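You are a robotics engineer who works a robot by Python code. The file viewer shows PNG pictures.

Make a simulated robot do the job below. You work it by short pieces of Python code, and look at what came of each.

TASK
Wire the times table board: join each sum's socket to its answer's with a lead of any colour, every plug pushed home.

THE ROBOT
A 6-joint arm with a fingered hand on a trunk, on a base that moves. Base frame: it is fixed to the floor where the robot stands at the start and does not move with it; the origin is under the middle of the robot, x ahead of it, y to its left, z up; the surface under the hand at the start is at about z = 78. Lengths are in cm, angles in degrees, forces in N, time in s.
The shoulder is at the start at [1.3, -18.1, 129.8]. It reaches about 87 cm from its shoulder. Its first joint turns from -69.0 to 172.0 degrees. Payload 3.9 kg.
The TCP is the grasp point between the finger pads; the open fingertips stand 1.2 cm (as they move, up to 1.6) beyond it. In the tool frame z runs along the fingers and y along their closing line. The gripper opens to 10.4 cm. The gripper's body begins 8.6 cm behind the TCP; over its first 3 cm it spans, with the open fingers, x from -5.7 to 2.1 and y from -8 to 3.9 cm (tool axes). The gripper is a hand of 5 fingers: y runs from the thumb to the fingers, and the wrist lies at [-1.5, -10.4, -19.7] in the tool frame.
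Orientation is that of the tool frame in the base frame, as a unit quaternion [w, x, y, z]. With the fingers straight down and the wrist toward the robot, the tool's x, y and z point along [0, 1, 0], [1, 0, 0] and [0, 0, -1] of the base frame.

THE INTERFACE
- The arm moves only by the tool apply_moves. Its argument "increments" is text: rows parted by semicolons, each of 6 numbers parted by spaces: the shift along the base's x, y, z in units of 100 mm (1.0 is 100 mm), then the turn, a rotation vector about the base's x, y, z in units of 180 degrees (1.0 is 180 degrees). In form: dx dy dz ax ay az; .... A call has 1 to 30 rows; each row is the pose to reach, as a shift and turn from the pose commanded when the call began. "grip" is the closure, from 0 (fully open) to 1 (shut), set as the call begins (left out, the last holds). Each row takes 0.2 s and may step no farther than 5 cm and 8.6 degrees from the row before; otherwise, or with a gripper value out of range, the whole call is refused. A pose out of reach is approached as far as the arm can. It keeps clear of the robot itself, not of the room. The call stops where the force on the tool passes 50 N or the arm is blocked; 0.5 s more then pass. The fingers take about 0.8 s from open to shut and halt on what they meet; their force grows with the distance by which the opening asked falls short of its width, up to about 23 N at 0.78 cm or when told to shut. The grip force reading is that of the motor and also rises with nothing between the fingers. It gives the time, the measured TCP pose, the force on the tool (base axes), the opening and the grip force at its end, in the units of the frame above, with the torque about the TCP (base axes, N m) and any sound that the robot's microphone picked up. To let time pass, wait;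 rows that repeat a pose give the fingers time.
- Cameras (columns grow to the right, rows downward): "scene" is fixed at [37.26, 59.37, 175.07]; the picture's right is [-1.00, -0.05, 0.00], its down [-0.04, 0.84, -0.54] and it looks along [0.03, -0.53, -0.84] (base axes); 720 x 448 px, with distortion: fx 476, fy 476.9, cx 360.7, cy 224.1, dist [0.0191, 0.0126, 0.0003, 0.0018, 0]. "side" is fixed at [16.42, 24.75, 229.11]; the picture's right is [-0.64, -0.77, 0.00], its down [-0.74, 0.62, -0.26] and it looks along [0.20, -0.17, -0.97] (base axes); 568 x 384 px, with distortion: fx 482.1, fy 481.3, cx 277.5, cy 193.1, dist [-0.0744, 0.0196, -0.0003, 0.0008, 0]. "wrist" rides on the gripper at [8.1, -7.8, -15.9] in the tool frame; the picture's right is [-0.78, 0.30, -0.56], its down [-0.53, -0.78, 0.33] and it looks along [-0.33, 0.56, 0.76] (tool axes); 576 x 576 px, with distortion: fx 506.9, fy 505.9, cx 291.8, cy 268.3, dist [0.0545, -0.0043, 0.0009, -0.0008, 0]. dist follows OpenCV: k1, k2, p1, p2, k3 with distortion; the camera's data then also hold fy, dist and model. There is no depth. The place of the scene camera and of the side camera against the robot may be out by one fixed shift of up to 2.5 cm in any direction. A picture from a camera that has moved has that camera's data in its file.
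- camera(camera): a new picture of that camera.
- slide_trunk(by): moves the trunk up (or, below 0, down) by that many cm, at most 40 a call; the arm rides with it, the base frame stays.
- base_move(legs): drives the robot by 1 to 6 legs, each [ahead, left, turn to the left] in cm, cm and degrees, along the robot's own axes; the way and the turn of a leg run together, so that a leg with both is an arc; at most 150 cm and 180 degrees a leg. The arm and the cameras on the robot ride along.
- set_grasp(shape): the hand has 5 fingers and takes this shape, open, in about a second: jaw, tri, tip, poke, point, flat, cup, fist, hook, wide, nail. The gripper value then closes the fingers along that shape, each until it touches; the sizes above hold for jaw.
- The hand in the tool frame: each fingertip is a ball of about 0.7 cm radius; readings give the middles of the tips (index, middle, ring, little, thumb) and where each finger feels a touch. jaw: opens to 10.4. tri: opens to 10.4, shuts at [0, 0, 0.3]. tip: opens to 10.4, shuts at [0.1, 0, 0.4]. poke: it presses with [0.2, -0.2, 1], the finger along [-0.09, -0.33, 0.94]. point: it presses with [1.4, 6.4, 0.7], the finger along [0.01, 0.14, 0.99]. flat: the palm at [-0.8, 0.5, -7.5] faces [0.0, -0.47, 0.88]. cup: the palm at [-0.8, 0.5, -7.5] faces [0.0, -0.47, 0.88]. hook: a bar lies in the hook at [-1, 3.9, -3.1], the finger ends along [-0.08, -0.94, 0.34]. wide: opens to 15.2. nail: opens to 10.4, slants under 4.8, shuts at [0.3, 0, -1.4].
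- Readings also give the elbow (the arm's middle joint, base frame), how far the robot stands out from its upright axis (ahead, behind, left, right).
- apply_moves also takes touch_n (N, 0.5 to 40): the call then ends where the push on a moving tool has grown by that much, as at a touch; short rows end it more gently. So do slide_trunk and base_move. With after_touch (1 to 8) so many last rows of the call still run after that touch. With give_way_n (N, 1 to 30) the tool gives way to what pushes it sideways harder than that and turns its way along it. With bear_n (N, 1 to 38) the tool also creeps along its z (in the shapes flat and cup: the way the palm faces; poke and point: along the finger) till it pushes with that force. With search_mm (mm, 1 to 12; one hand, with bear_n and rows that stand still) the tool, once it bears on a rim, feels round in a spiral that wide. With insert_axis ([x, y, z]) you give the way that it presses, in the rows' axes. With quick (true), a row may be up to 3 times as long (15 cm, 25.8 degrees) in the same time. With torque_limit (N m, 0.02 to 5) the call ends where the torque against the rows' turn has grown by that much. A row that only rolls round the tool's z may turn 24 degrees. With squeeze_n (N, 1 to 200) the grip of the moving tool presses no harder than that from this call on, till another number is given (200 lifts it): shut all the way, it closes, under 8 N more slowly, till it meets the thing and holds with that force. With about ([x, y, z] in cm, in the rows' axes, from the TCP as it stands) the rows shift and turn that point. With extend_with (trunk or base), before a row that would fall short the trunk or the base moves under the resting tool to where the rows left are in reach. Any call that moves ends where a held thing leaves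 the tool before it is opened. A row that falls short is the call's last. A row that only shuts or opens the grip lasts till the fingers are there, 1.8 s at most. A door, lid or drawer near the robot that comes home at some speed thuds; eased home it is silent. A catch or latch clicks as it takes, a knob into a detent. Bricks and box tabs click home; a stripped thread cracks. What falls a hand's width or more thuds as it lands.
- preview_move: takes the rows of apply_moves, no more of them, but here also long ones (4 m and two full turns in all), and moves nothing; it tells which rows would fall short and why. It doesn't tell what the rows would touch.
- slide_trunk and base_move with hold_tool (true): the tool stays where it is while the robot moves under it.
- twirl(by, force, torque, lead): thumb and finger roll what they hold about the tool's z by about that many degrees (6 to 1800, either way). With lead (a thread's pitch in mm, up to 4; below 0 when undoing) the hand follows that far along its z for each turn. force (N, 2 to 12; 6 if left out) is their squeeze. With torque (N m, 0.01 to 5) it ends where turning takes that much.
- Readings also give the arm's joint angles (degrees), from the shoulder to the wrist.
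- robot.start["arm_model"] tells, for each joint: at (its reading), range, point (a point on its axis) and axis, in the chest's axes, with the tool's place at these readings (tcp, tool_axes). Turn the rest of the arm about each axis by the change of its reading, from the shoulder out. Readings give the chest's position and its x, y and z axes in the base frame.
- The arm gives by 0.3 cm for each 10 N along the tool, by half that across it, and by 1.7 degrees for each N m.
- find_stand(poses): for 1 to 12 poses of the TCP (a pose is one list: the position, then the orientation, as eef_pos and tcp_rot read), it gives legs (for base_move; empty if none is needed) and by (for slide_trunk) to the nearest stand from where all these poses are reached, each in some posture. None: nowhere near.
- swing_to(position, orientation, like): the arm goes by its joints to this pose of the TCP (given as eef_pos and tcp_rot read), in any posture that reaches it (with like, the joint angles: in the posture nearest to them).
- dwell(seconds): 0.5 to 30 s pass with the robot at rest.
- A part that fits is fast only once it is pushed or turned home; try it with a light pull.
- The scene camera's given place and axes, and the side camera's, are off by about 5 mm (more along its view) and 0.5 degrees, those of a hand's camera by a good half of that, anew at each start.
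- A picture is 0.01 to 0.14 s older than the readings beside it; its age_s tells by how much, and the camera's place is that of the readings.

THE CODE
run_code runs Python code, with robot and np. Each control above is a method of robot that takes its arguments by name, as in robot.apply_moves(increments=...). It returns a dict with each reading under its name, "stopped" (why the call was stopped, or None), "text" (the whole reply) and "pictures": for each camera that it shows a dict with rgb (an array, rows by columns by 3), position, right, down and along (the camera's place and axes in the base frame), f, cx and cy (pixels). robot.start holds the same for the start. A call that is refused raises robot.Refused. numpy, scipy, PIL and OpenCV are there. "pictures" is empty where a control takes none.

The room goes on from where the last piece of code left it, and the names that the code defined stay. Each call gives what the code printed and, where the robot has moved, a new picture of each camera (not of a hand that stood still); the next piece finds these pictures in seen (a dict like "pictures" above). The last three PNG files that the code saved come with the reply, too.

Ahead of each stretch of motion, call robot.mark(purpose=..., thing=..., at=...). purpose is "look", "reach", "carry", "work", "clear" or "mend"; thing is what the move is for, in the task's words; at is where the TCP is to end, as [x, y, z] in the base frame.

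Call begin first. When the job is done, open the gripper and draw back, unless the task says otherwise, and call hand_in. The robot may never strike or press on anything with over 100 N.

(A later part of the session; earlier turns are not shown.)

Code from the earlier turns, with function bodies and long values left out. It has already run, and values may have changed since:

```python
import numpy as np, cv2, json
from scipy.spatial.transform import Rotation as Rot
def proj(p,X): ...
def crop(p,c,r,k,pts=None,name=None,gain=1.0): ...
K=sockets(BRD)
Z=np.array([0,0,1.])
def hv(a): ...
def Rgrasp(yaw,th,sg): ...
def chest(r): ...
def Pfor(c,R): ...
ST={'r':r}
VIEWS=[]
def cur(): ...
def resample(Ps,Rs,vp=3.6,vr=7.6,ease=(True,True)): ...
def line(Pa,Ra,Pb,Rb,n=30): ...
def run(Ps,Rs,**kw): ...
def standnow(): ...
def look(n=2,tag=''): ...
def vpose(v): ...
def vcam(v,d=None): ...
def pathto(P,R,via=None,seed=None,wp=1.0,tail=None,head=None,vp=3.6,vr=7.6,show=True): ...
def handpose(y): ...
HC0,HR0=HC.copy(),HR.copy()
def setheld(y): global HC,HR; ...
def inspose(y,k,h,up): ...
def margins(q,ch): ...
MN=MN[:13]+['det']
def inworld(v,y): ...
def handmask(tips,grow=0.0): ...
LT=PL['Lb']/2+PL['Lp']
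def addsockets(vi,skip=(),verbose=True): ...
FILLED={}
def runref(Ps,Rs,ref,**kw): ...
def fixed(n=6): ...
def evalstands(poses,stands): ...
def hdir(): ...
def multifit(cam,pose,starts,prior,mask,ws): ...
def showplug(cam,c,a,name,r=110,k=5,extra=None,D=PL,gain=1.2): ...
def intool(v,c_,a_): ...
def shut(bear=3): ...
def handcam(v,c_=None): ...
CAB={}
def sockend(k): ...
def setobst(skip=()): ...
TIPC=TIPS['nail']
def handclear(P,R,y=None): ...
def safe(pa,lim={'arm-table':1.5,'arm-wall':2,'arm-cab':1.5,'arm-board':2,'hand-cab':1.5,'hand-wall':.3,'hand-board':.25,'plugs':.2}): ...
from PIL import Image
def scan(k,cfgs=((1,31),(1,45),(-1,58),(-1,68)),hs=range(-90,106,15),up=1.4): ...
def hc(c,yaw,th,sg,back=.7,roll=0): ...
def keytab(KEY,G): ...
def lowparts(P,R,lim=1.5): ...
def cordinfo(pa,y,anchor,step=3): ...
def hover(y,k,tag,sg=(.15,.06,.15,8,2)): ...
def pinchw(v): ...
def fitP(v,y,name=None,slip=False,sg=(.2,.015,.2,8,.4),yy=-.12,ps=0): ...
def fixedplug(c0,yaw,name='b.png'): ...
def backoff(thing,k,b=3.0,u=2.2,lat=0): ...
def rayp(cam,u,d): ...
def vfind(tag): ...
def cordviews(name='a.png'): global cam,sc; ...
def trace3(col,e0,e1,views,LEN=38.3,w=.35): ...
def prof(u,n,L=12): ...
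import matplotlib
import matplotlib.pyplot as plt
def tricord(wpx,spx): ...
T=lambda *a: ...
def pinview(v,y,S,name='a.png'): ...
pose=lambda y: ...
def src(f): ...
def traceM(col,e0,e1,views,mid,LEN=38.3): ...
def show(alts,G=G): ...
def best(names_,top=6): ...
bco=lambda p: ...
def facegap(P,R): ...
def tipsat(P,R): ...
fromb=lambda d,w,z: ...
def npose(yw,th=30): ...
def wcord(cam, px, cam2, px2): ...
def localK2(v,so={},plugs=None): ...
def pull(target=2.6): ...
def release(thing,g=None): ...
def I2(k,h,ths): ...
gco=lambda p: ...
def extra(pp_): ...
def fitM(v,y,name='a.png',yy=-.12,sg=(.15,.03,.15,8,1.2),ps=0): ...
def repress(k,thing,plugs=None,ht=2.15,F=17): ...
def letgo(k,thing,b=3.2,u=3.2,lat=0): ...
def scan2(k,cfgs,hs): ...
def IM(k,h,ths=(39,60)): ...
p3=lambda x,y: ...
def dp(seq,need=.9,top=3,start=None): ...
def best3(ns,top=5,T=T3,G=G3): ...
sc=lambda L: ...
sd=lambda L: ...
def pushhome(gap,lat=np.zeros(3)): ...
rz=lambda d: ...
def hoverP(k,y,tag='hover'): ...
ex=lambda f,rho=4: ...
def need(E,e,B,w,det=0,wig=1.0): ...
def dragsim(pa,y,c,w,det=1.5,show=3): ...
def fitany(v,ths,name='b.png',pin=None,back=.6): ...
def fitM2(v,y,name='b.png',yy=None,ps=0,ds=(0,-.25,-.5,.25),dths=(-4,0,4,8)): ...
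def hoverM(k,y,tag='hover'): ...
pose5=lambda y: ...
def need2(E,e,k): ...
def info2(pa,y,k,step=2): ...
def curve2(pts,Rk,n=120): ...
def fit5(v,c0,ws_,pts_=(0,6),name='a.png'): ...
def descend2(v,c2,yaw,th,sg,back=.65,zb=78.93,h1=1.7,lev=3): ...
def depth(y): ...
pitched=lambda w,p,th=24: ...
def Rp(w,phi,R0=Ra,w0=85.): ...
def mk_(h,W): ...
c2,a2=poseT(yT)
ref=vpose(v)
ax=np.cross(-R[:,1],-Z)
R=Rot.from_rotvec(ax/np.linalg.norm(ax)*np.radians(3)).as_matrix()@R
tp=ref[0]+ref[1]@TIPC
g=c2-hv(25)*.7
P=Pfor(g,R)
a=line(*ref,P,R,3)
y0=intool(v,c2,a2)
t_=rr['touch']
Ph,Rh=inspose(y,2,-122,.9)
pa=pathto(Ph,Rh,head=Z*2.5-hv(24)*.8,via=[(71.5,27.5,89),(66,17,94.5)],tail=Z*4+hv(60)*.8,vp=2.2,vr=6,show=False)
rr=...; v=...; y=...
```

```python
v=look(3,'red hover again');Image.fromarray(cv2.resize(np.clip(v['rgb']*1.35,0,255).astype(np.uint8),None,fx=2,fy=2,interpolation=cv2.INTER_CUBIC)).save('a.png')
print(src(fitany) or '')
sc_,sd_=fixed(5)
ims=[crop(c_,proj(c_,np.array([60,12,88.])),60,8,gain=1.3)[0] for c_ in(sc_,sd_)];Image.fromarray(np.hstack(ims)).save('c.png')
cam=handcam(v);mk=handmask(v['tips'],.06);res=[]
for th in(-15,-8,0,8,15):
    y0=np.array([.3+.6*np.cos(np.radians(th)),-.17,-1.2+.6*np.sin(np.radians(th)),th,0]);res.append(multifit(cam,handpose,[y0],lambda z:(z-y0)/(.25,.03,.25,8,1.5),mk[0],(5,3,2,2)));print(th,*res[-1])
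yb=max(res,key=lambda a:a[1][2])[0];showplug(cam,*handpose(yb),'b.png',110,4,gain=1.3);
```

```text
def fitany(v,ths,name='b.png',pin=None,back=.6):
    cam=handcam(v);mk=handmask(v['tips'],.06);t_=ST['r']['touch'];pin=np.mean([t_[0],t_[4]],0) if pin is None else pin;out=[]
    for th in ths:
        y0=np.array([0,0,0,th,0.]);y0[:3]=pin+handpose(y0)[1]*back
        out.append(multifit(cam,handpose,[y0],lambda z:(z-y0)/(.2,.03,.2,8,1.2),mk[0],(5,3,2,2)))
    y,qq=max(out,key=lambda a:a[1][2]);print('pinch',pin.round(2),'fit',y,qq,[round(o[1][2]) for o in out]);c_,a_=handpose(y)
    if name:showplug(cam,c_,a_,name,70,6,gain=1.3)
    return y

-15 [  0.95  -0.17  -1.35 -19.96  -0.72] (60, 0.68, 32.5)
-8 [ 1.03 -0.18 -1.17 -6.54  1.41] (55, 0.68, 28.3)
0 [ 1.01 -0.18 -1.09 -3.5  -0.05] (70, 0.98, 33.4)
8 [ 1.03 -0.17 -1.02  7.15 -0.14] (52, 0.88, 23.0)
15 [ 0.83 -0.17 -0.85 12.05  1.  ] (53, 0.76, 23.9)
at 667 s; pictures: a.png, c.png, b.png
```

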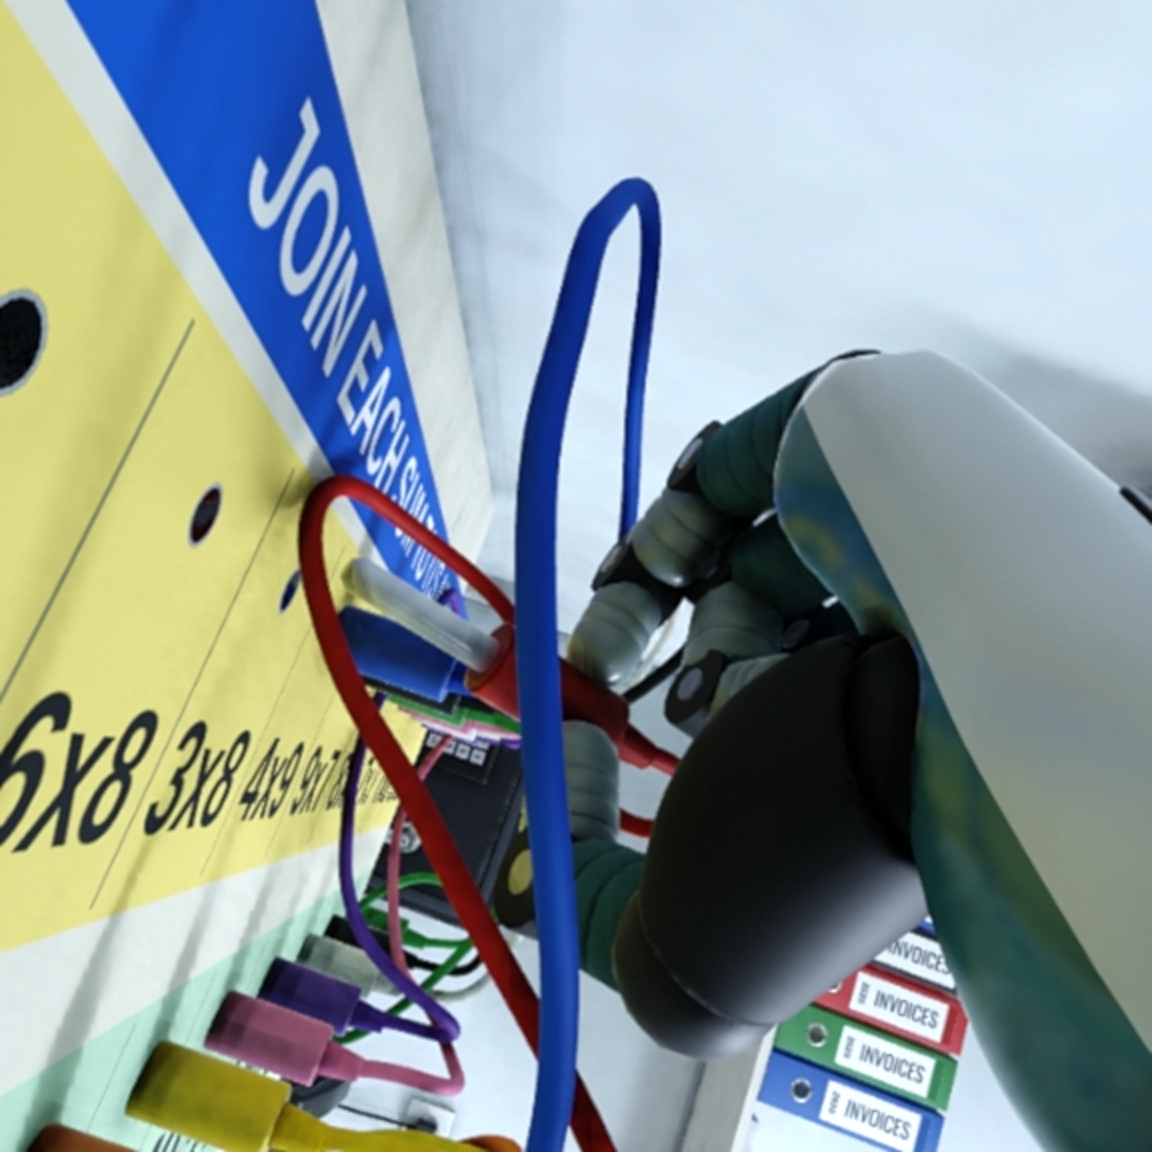

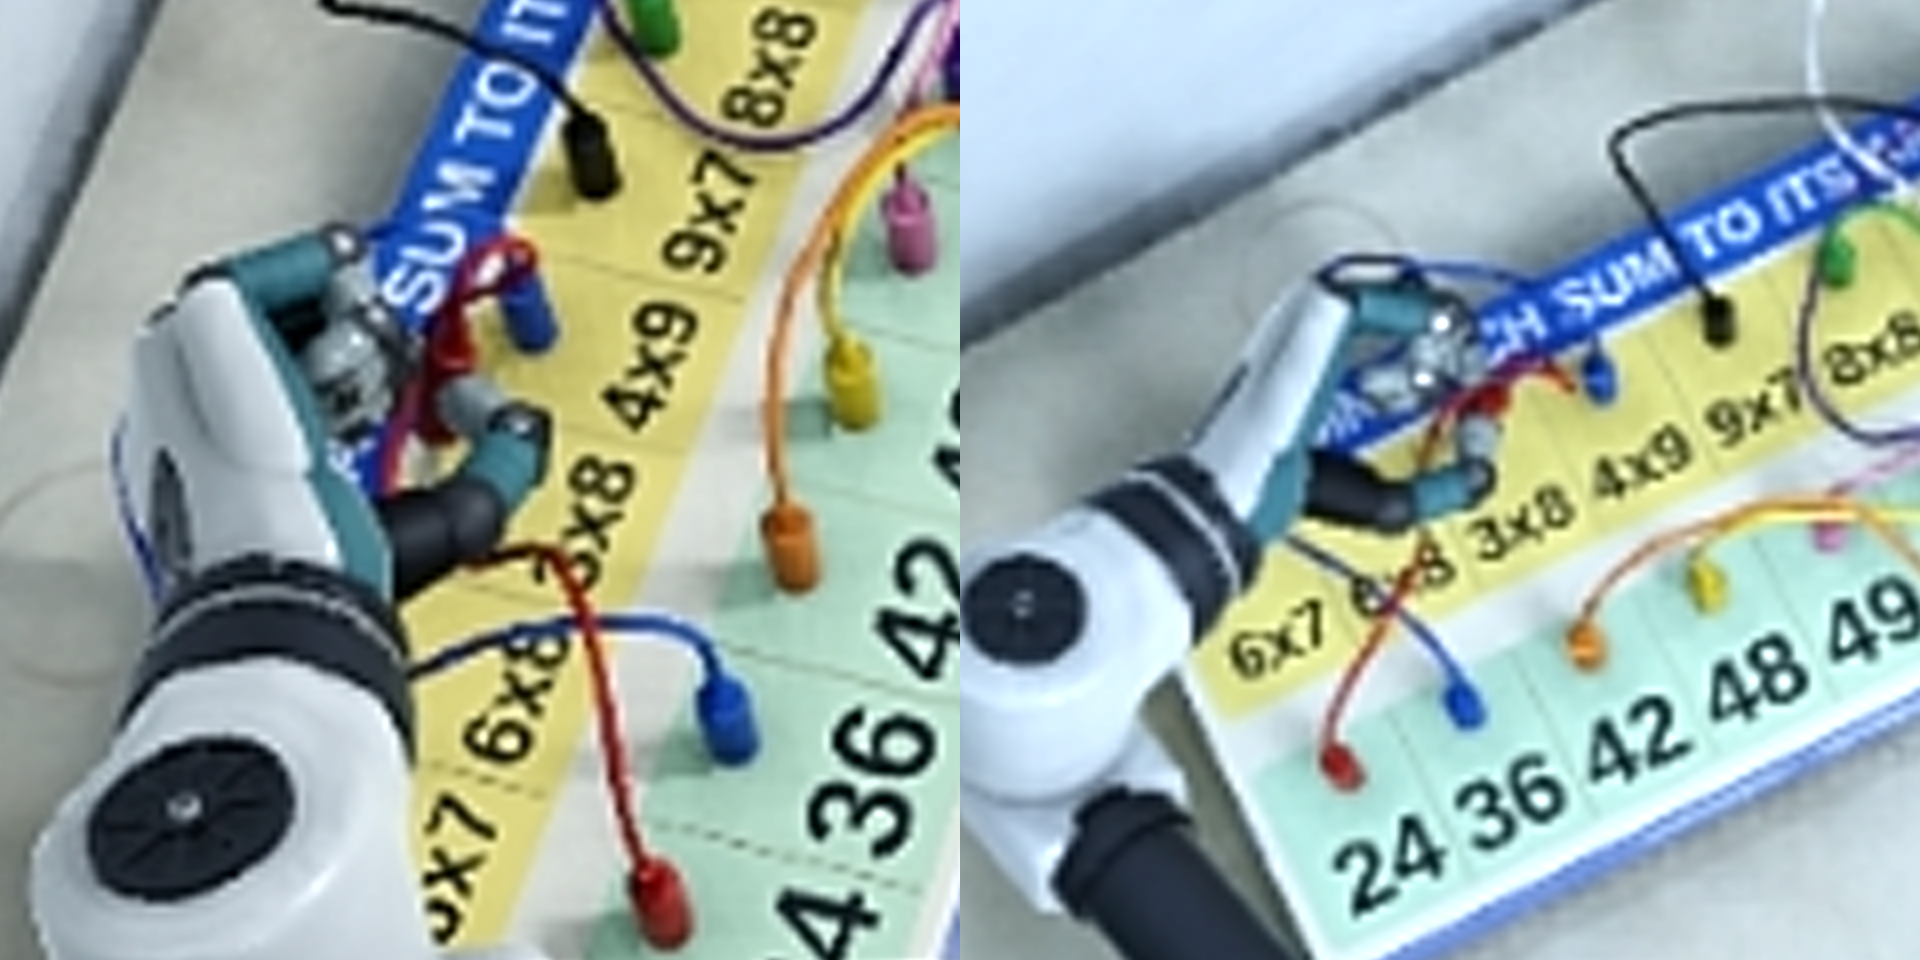

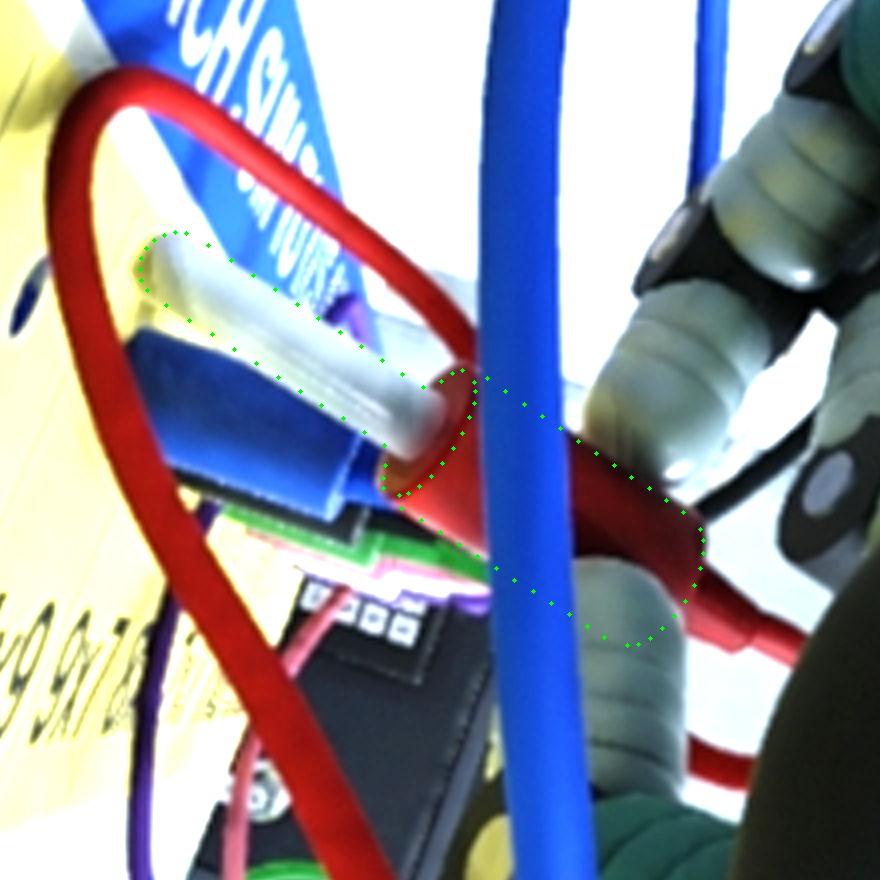

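```python
y=yb.copy();cw,aw=inworld(v,y);print(cw,aw,'tip',cw+aw*LT,K[2])
us=proj(sc_,np.array([60,12,88.])).round()-60;ud=proj(sd_,np.array([60,12,88.])).round()-60
pw=np.array([(605,1150),(545,1040),(480,925),(420,815),(365,720),(325,640),(308,570),(310,510),(335,485),(370,495),(420,530),(470,575),(505,615),(625,822),(650,825),(680,767),(650,753)])/2-.25
ps=us+(np.array([(645,860),(620,760),(600,660),(580,580),(545,548),(480,560),(385,490),(400,420),(425,360),(470,300),(510,280),(530,255),(505,243),(475,262),(452,310)])+.5)/8-.5
pd=ud+(np.array([(1330,740),(1350,680),(1385,620),(1420,560),(1425,470),(1445,415),(1570,385),(1560,365),(1530,358),(1500,385)])-[960,0]+.5)/8-.5
camw=vcam(v)
C=traceM('red',sockend(9),(cw-aw*1.35,-aw),[(camw,pw),(sc_,ps),(sd_,pd)],[(56.5,18,92),(60,14,88),(64.5,11,83.7),(64,6.5,85),(60,4,90),(59.3,6,93)])
print(C[::2].round(1).tolist());print('to 3x8',np.linalg.norm((C-K[2])[:,:2],axis=1)[C[:,2]<87].min(),'to 6x8',np.linalg.norm((C-K[1])[:,:2],axis=1)[C[:,2]<88].min())
o=cv2.resize(np.clip(v['rgb']*1.35,0,255).astype(np.uint8),None,fx=1.5,fy=1.5)
for u in proj(camw,C):
    if np.abs(u).max()<900:cv2.circle(o,(int(u[0]*1.5),int(u[1]*1.5)),2,(0,255,255),-1)
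Image.fromarray(o).save('a.png')
import matplotlib;matplotlib.use('Agg');import matplotlib.pyplot as plt
def plan2d(name,P=None,R=None,xl=(46,76),yl=(32,-4)):
    f,ax=plt.subplots(figsize=(11,9))
    for n,C_ in CAB.items():
        ax.plot(C_[:,1],C_[:,0],color={'white':'gray','yellow':'gold'}.get(n,n))
        for p in C_[::3]:
            if xl[0]<p[0]<xl[1] and yl[1]<p[1]<yl[0]:ax.text(p[1],p[0],'%.0f'%p[2],fontsize=8,color={'white':'gray','yellow':'goldenrod'}.get(n,n))
    for k in range(18):ax.add_patch(plt.Circle(K[k][1::-1],.68,fill=k in FILLED,color='k',alpha=.5))
    if P is not None:
        for c_,r_ in zip(HC0@R.T+P,HR0):
            if c_[2]-r_<92:ax.add_patch(plt.Circle(c_[1::-1],r_,alpha=float(np.clip((92-c_[2]+r_)/25,.03,.5)),color='teal',lw=0))
    ax.set_xlim(*yl);ax.set_ylim(*xl);ax.set_aspect('equal');ax.grid();f.savefig(name,dpi=90,bbox_inches='tight');plt.close(f)
plan2d('b.png',*cur())
```

```text
[61.33  9.34 88.02] [ 0.26  0.41 -0.88] tip [62.46 11.1  84.2 ] [61.61  9.56 83.12]
cost 19.92599103189042
[[54.6, 21.8, 85.8], [54.6, 21.7, 87.7], [54.8, 21.2, 89.5], [55.1, 20.0, 90.9], [55.6, 18.4, 91.5], [56.3, 16.6, 91.4], [57.2, 15.2, 90.5], [58.1, 14.3, 89.1], [59.3, 13.6, 87.4], [60.6, 13.0, 85.6], [62.0, 12.2, 84.1], [63.0, 11.2, 83.3], [63.6, 10.0, 83.4], [63.5, 8.7, 84.3], [63.0, 7.4, 85.5], [61.9, 6.2, 86.9], [60.7, 5.5, 88.3], [59.6, 5.6, 89.9], [58.9, 6.4, 91.3], [58.7, 7.3, 92.1], [59.3, 7.9, 91.9], [60.2, 8.3, 90.7], [61.0, 8.8, 89.2]]
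to 3x8 2.0177259829830683 to 6x8 2.508972315077497
Traceback (most recent call last):
  File "code381", line 13, in <module>
    import matplotlib;matplotlib.use('Agg');import matplotlib.pyplot as plt
    ^^^^^^^^^^^^^^^^^
ModuleNotFoundError: No module named 'matplotlib'
at 667 s; pictures: a.png
```

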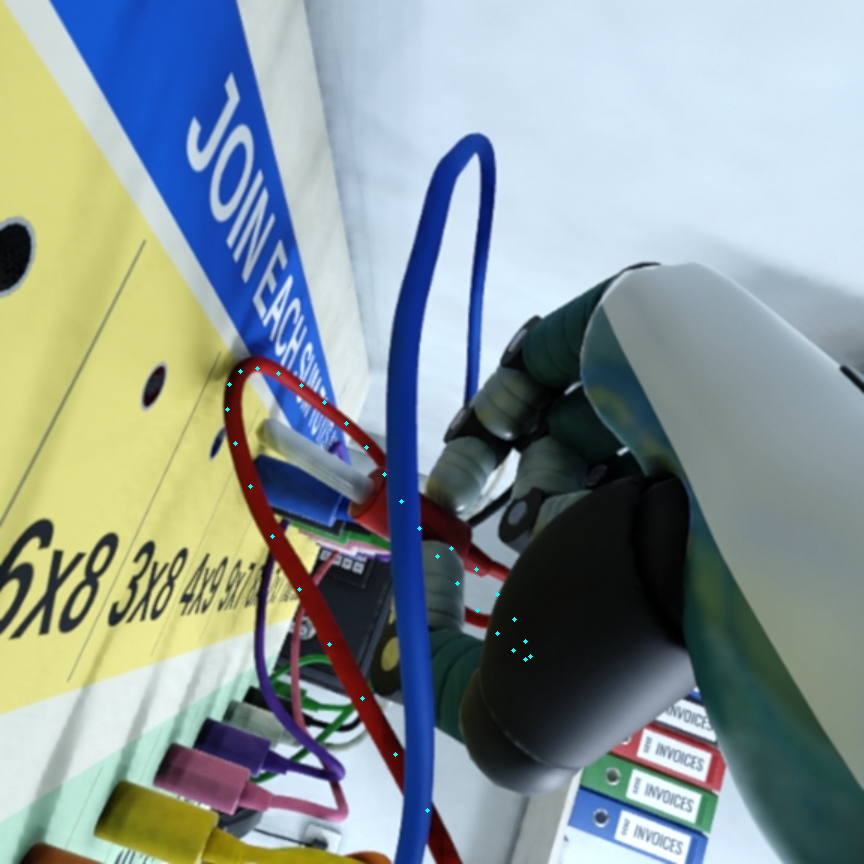

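```python
setheld(y);so=addsockets(len(VIEWS)-1);KL=localK2(v,so,plugs=[12,13,14]);print(KL[2]-K[2])
ref=vpose(v);Bc=cw+aw*(LT-.3);d=KL[2]+Z*.55-Bc;print(d,handclear(ref[0]+d,ref[1]))
robot.mark(purpose='carry',thing='red lead to the 3x8 socket',at=(ref[0]+d).round(1).tolist())
rr=runref(*resample(*line(*ref,ref[0]+d,ref[1]),vp=.7,vr=2),ref,touch_n=3)
def hoverT(k,y,plugs,tag='tilted'):
    v=look(3,tag);t_=ST['r']['touch'];f_=ST['r']['fingertips'];ym=(t_[0][1]+t_[4][1])/2;yf=(f_[0][1]+f_[4][1])/2;cam=handcam(v);mk=handmask(v['tips'],.06);res=[]
    for dth in(-6,-3,0,3,6):
        y0=np.array(y,float);y0[1]=(ym+yf+.09)/2;y0[3]+=dth;y0[4]=-.4;res.append(multifit(cam,handpose,[y0],lambda z:(z-y0)/(.2,.02,.2,8,.5),mk[0],(5,3,2,2)))
    y,qq=max(res,key=lambda a:a[1][2]);print(y,qq,[(round(r_[0][3],1),round(r_[1][2])) for r_ in res]);showplug(cam,*handpose(y),'b.png',110,4,gain=1.3)
    so=addsockets(len(VIEWS)-1);KL=localK2(v,so,plugs=plugs);pinview(v,y,KL[k]);cw,aw=inworld(v,y);print('ball-S',cw+aw*(LT-.3)-KL[k]);setheld(y);return v,y,KL
v,y,KL=hoverT(2,y,[12,13,14])
```

```text
socket px off {1: [-3.9, -0.9]}
48 [-3.4  0.2] (34, 0.25, 29.7); 49 [-2.3  0.5] (41, 0.49, 27.6); 54 [-2.1  1.2] (30, 0.26, 24.6); 
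corr [ 0.01  0.02 -0.09  0.   -0.04 -0.12] res [[-0.0, 0.0], [0.4, 0.3], [-0.2, 0.0], [-0.0, -0.5]]
[-0.02  0.02 -0.09]
[-0.8  -1.4  -0.89] [ 7.11 11.22  3.23  2.34 -0.55]
t 668.8 stop None P [60.02, 6.62, 87.49] F [0.0, 0.3, -0.2] T [0.03, 0.01, -0.01] w 0.74 2.7 q [ 29.  26.  50. -49. -81.  23.]
    touch : [[0.27, 0.54, -1.12], None, None, None, [0.1, -0.78, -1.11]]
    joints allow a turn about the tool's z of : [30.0, -80.0]
    stops so far : 1
[ 1.02 -0.12 -1.02 -1.34 -0.4 ] (65, 0.45, 43.2) [(np.float64(-8.9), 28), (np.float64(-5.5), 32), (np.float64(-1.3), 43), (np.float64(-1.2), 43), (np.float64(-1.3), 42)]
socket px off {1: [0.7, 4.1]}
49 [0.7 2.7] (41, 0.51, 23.7); 54 [0.8 3. ] (34, 0.48, 23.5); 
corr [-0.06  0.02  0.04 -0.08  0.05 -0.08] res [[0.0, -0.0], [-0.0, 0.2], [-0.1, -0.4]]
tip-S [-0.04  0.    0.25] [ 0.24  0.38 -0.89]
ball-S [-0.11 -0.11  0.52]
at 669 s; pictures: scene, wrist, side, b.png, a.png
```

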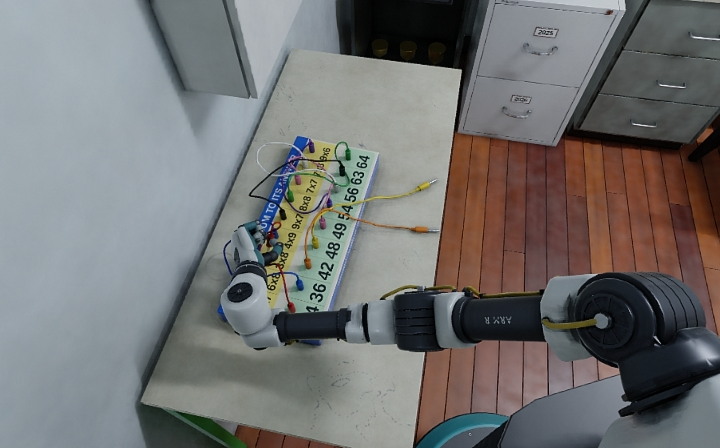

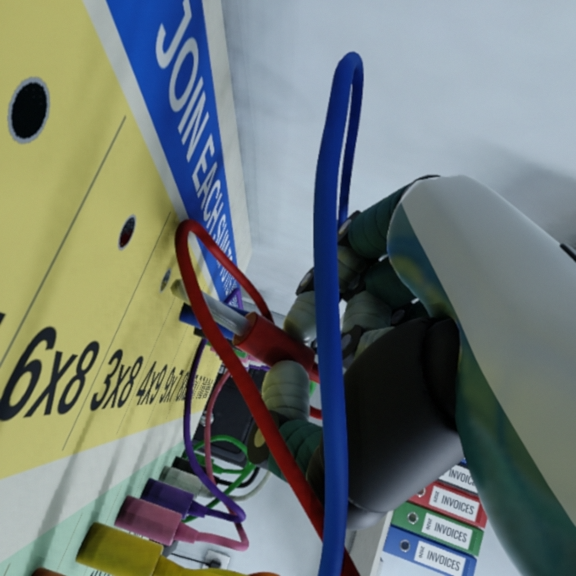

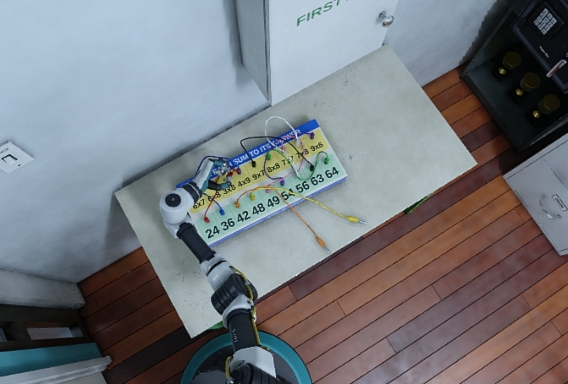

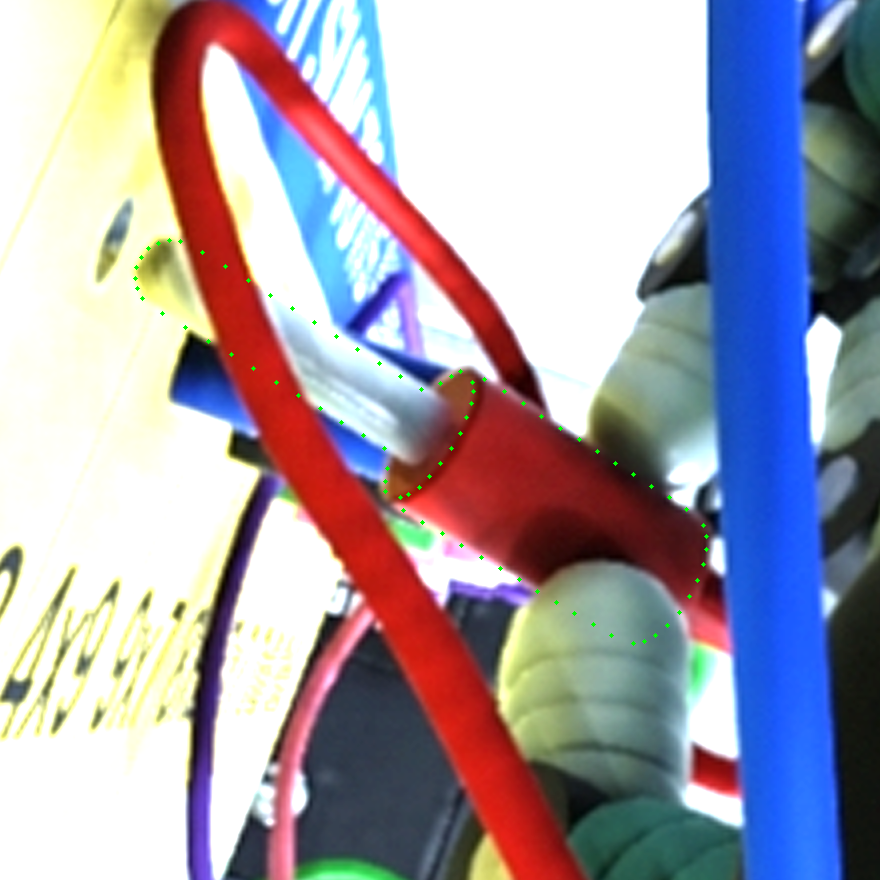

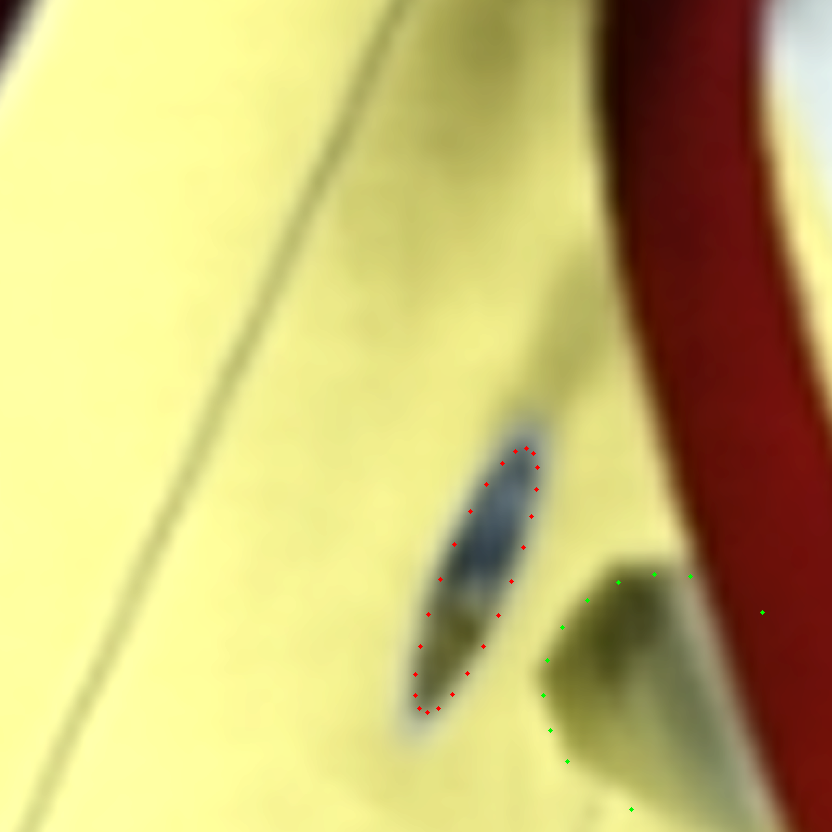

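```python
cw,aw=inworld(v,y);ref=vpose(v);Bc=cw+aw*(LT-.3);d=KL[2]+Z*.03-Bc;print(d)
Ps=np.array([ref[0]+d*[1,1,0]*min(1,2*s)+Z*d[2]*s for s in(.25,.5,.75,1)])
robot.mark(purpose='work',thing='red plug into the 3x8 socket',at=Ps[-1].round(1).tolist())
rr=runref(Ps,np.array([ref[1]]*4),ref,touch_n=2.5)
v,y,KL=hoverT(2,y,[12,13,14])
```

```text
[ 0.11  0.11 -0.49]
t 669.9 stop None P [60.19, 6.69, 87.09] F [-0.1, 0.1, -0.1] T [0.01, -0.02, 0.02] w 0.74 3.1 q [ 30.  25.  48. -49. -80.  24.]
    touch : [[0.28, 0.56, -1.05], None, None, None, [0.12, -0.82, -1.14]]
    joints allow a turn about the tool's z of : [30.0, -80.0]
    stops so far : 1
[ 0.99 -0.12 -1.02 -0.73 -0.3 ] (65, 0.47, 43.4) [(np.float64(-5.1), 32), (np.float64(-4.2), 33), (np.float64(-0.7), 43), (np.float64(-0.7), 43), (np.float64(2.6), 30)]
socket px off {1: [0.6, -0.2]}
49 [0.6 0.1] (42, 0.5, 27.1); 
corr [ 0.01  0.01  0.01 -0.03  0.02  0.  ] res [[0.0, 0.0], [-0.1, -0.0]]
tip-S [ 0.08 -0.04 -0.24] [ 0.23  0.37 -0.9 ]
ball-S [ 0.01 -0.15  0.03]
at 670 s; pictures: scene, wrist, side, b.png, a.png
```

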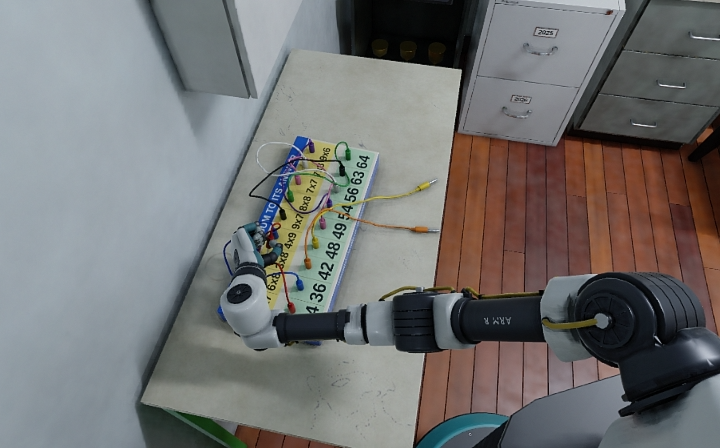

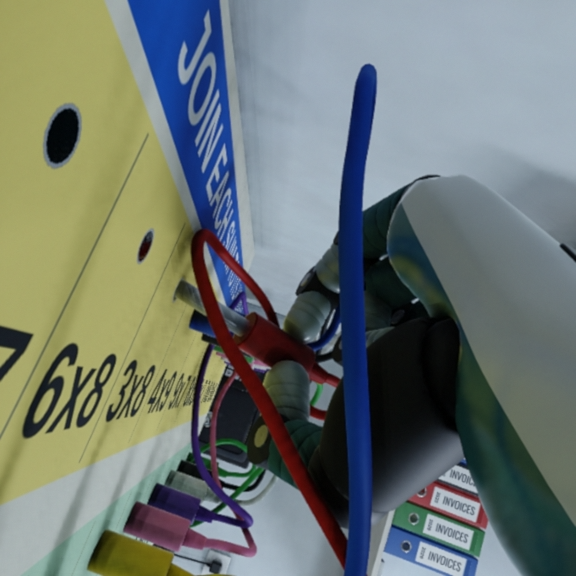

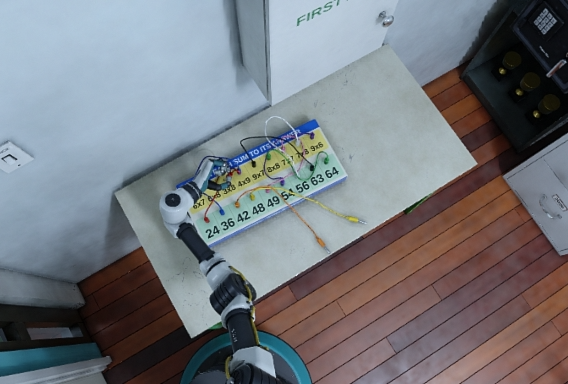

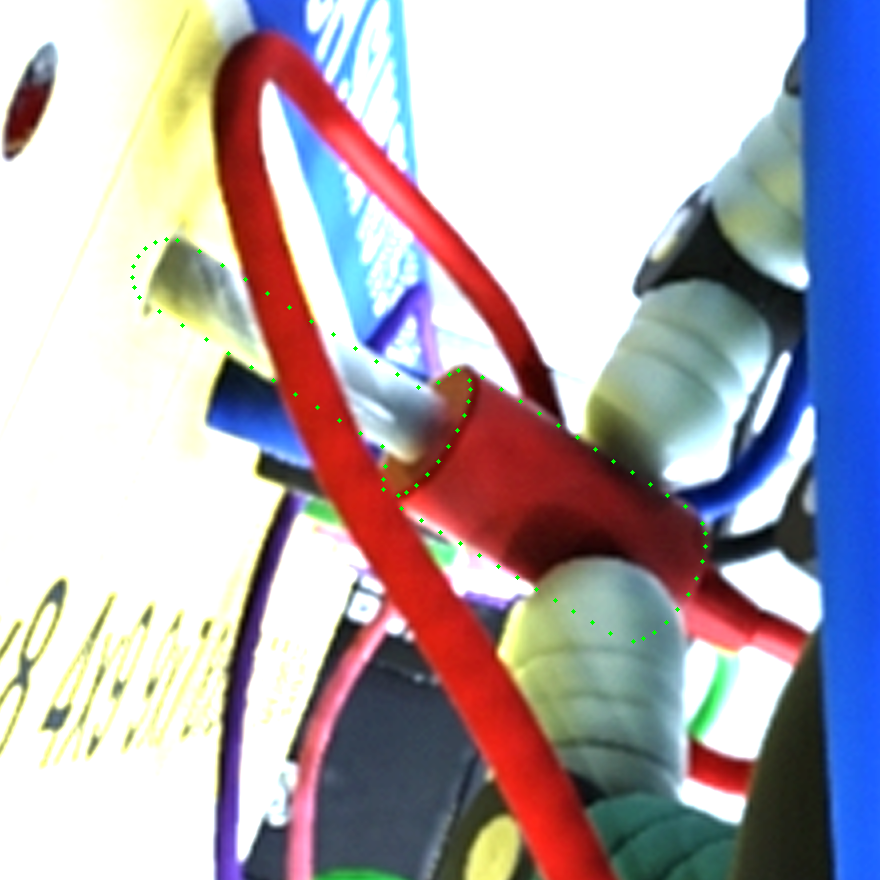

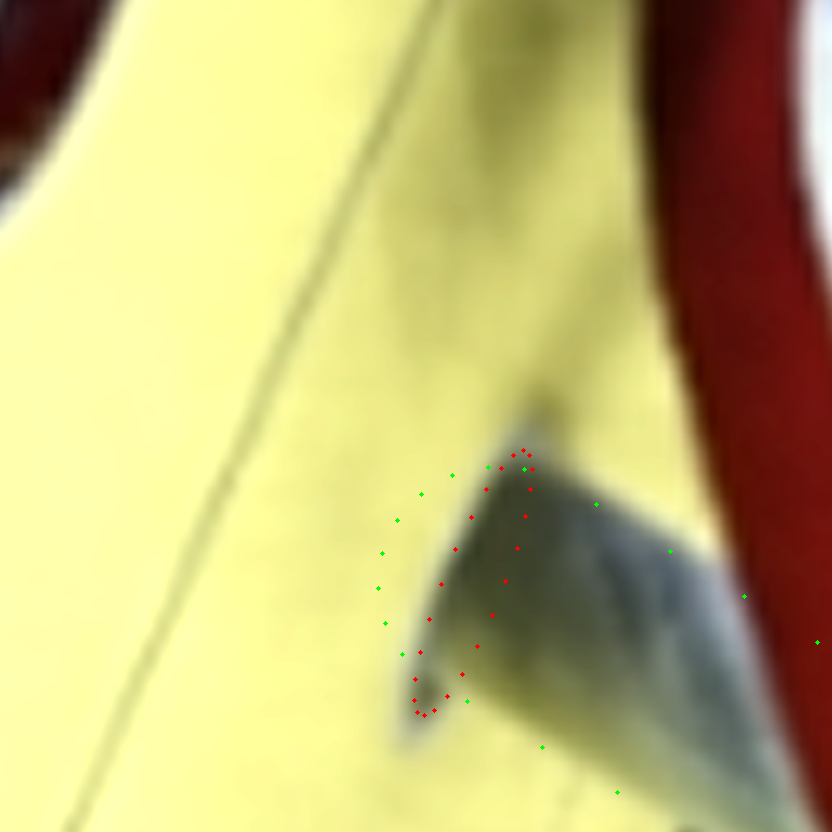

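```python
cw,aw=inworld(v,y);ref=vpose(v);Wp=cw-aw*.75;Bc=cw+aw*(LT-.3);tgt=(KL[2]+Bc)/2;d=tgt-Wp;d[2]=0;print(d)
ss_=np.array([.08,.2,.35,.5,.65,.8,.92,1,1,1]);zz=np.array([-.03,-.05,-.05,-.05,-.06,-.1,-.18,-.3,-.42,-.54])
Ps=ref[0]+np.outer(ss_,d)+np.outer(zz,Z)
robot.mark(purpose='work',thing='red plug into the 3x8 socket',at=Ps[-1].round(1).tolist())
rr=runref(Ps,np.array([ref[1]]*len(Ps)),ref,touch_n=4)
v=look(3,'righted');y=fitany(v,(0,8,16,22,28));cw,aw=inworld(v,y);so=addsockets(len(VIEWS)-1);KL=localK2(v,so,plugs=[12,13,14]);pinview(v,y,KL[2]);setheld(y)
```

```text
[1.11 1.86 0.  ]
t 672.2 stop None P [61.18, 8.56, 86.73] F [0.6, -0.7, 1.3] T [-0.01, -0.01, 0.0] w 0.73 3.0 q [ 33.  23.  43. -52. -80.  26.]
    touch : [[0.25, 0.59, -0.99], None, None, None, [0.13, -0.81, -0.99]]
    joints allow a turn about the tool's z of : [30.0, -70.0]
    stops so far : 1
pinch [ 0.19 -0.11 -0.99] fit [ 0.7  -0.12 -0.68 23.7   0.3 ] (62, 0.54, 37.6) [22, 26, 31, 38, 37]
socket px off {0: [0.0, -5.0], 1: [-0.6, -3.5]}
49 [-0.1 -2.1] (46, 0.52, 27.8); 
corr [ 0.08 -0.03 -0.04  0.04  0.01  0.01] res [[-0.2, -0.0], [0.4, 0.1], [-0.1, -0.1]]
tip-S [ 0.02 -0.   -1.04] [ 0.02  0.02 -1.  ]
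at 672 s; pictures: scene, wrist, side, b.png, a.png
```

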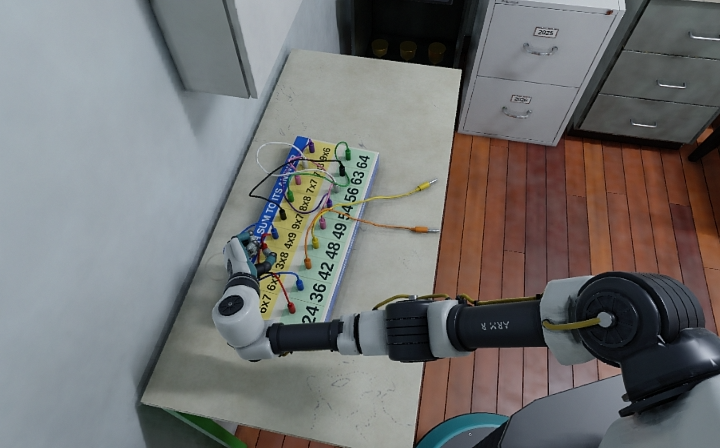

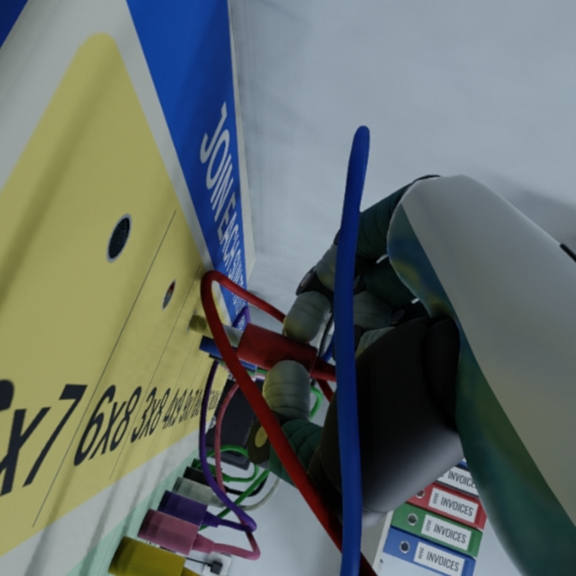

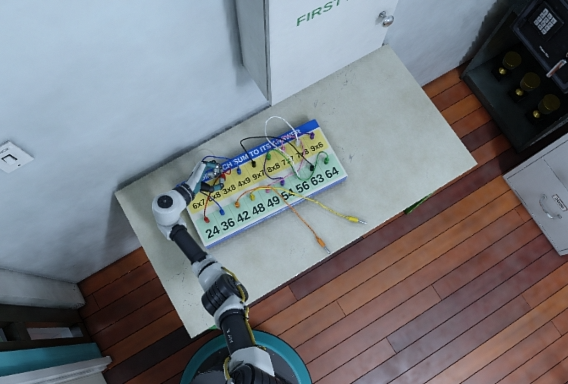

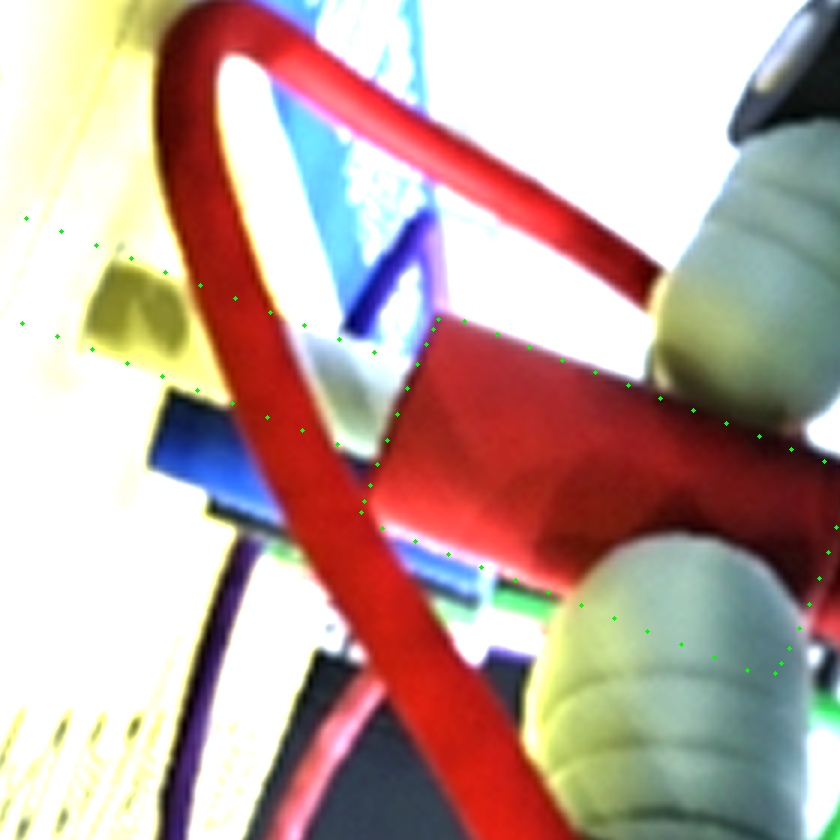

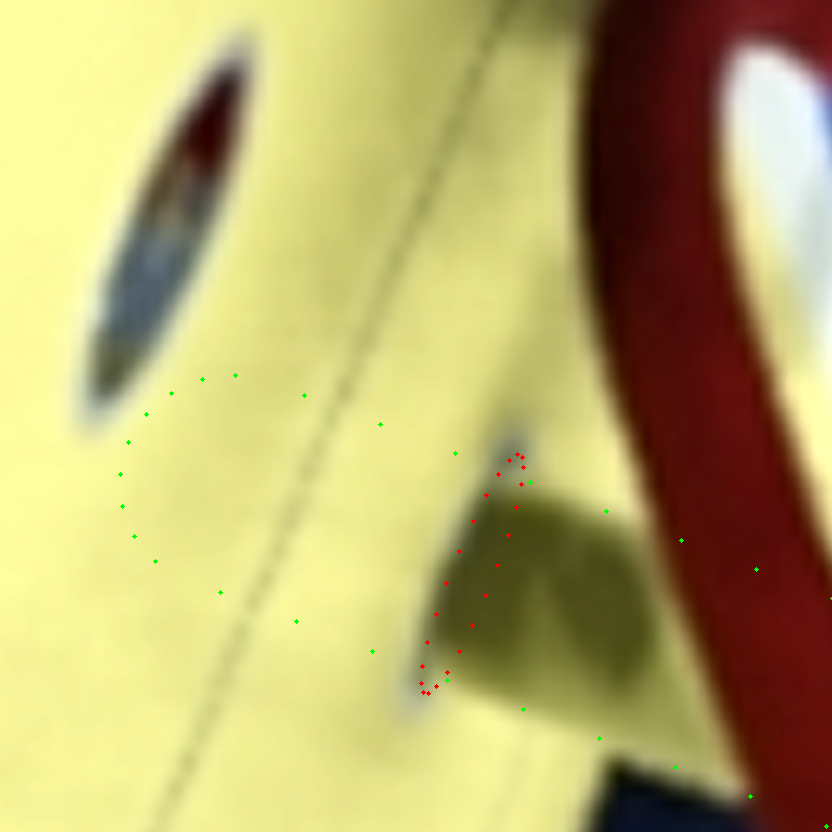

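```python
depth(y);cw,aw=inworld(v,y);ref=vpose(v);hd=hdir();S=KL[2]
ax=np.cross(ref[1][:,2],-Z);ax/=np.linalg.norm(ax);R=Rot.from_rotvec(ax*np.radians(10)).as_matrix()@ref[1]
pt=np.array([.33,-.14,-1.42]);g=np.r_[S[:2],cw[2]+.55]+hd*.12;P=g-R@pt;print('pinch now',ref[0]+ref[1]@pt,'goal',g,handclear(P,R),handclear(P-Z*2.6,R))
robot.mark(purpose='mend',thing='red plug in the 3x8 socket: take a fuller hold',at=P.round(1).tolist())
rr=runref([ref[0]-Z*.15],[ref[1]],ref,grip=.8)
ref2=(ref[0]-Z*.15,ref[1]);a=line(*ref2,P,R,4)
rr=runref(a[0][1:],a[1][1:],ref2)
v=look(3,'regrip 3x8');so=addsockets(len(VIEWS)-1);KL=localK2(v,so,plugs=[12,13,14]);S=KL[2];cam=vcam(v);mk=handmask(v['tips'],.06)
def posS(z):
    a_=np.array([z[0],z[1],-1.]);a_/=np.linalg.norm(a_);return S-a_*(z[2]+1.35),a_
z,qq=multifit(cam,posS,[[0,0,1.8],[.05,.08,1.8],[0,0,1.5],[0,0,2.1]],lambda z:(z-np.array([0,0,1.8]))/(.06,.06,.5),mk[0]|mk[1],(5,3,2,2));cw,aw=posS(z);print(z,qq,'in tool',intool(v,cw,aw));showplug(cam,cw,aw,'a.png',80,5,gain=1.2);
```

```text
axis beyond tips 0.54, centre ahead 0.66
pinch now [61.86  9.91 87.03] goal [61.63  9.43 86.93] [ 8.31 10.55  3.29  3.62 -0.45] [ 5.71 10.55  0.69  3.35 -0.12]
t 672.9 stop None P [61.32, 8.44, 86.4] F [0.4, -0.8, -0.3] T [-0.02, -0.01, 0.01] w 1.97 0.1 q [ 33.  23.  43. -52. -79.  26.]
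    joints allow a turn about the tool's z of : [30.0, -70.0]
    stops so far : 1
t 673.9 stop None P [61.06, 8.04, 86.23] F [-0.2, 0.4, -0.2] T [-0.02, 0.01, -0.01] w 2.15 0.0 q [ 29.  26.  53. -41. -80.  25.]
    touch : [None, [-1.31, -0.09, -2.58], None, None, None]
    joints allow a turn about the tool's z of : [40.0, -80.0]
    stops so far : 1
socket px off {0: [2.1, 1.8], 1: [1.3, 1.1]}
49 [0.9 1.5] (41, 0.49, 28.9); 54 [0.3 1.9] (31, 0.21, 26.1); 
corr [-0.    0.    0.04 -0.02  0.02 -0.09] res [[0.0, -0.1], [-0.0, 0.3], [-0.2, 0.1], [0.2, -0.4]]
[0.03 0.03 1.96] (60, 0.27, 43.0) in tool [ 0.71 -0.19 -1.11 32.64  0.48]
at 674 s; pictures: scene, wrist, side, a.png
```

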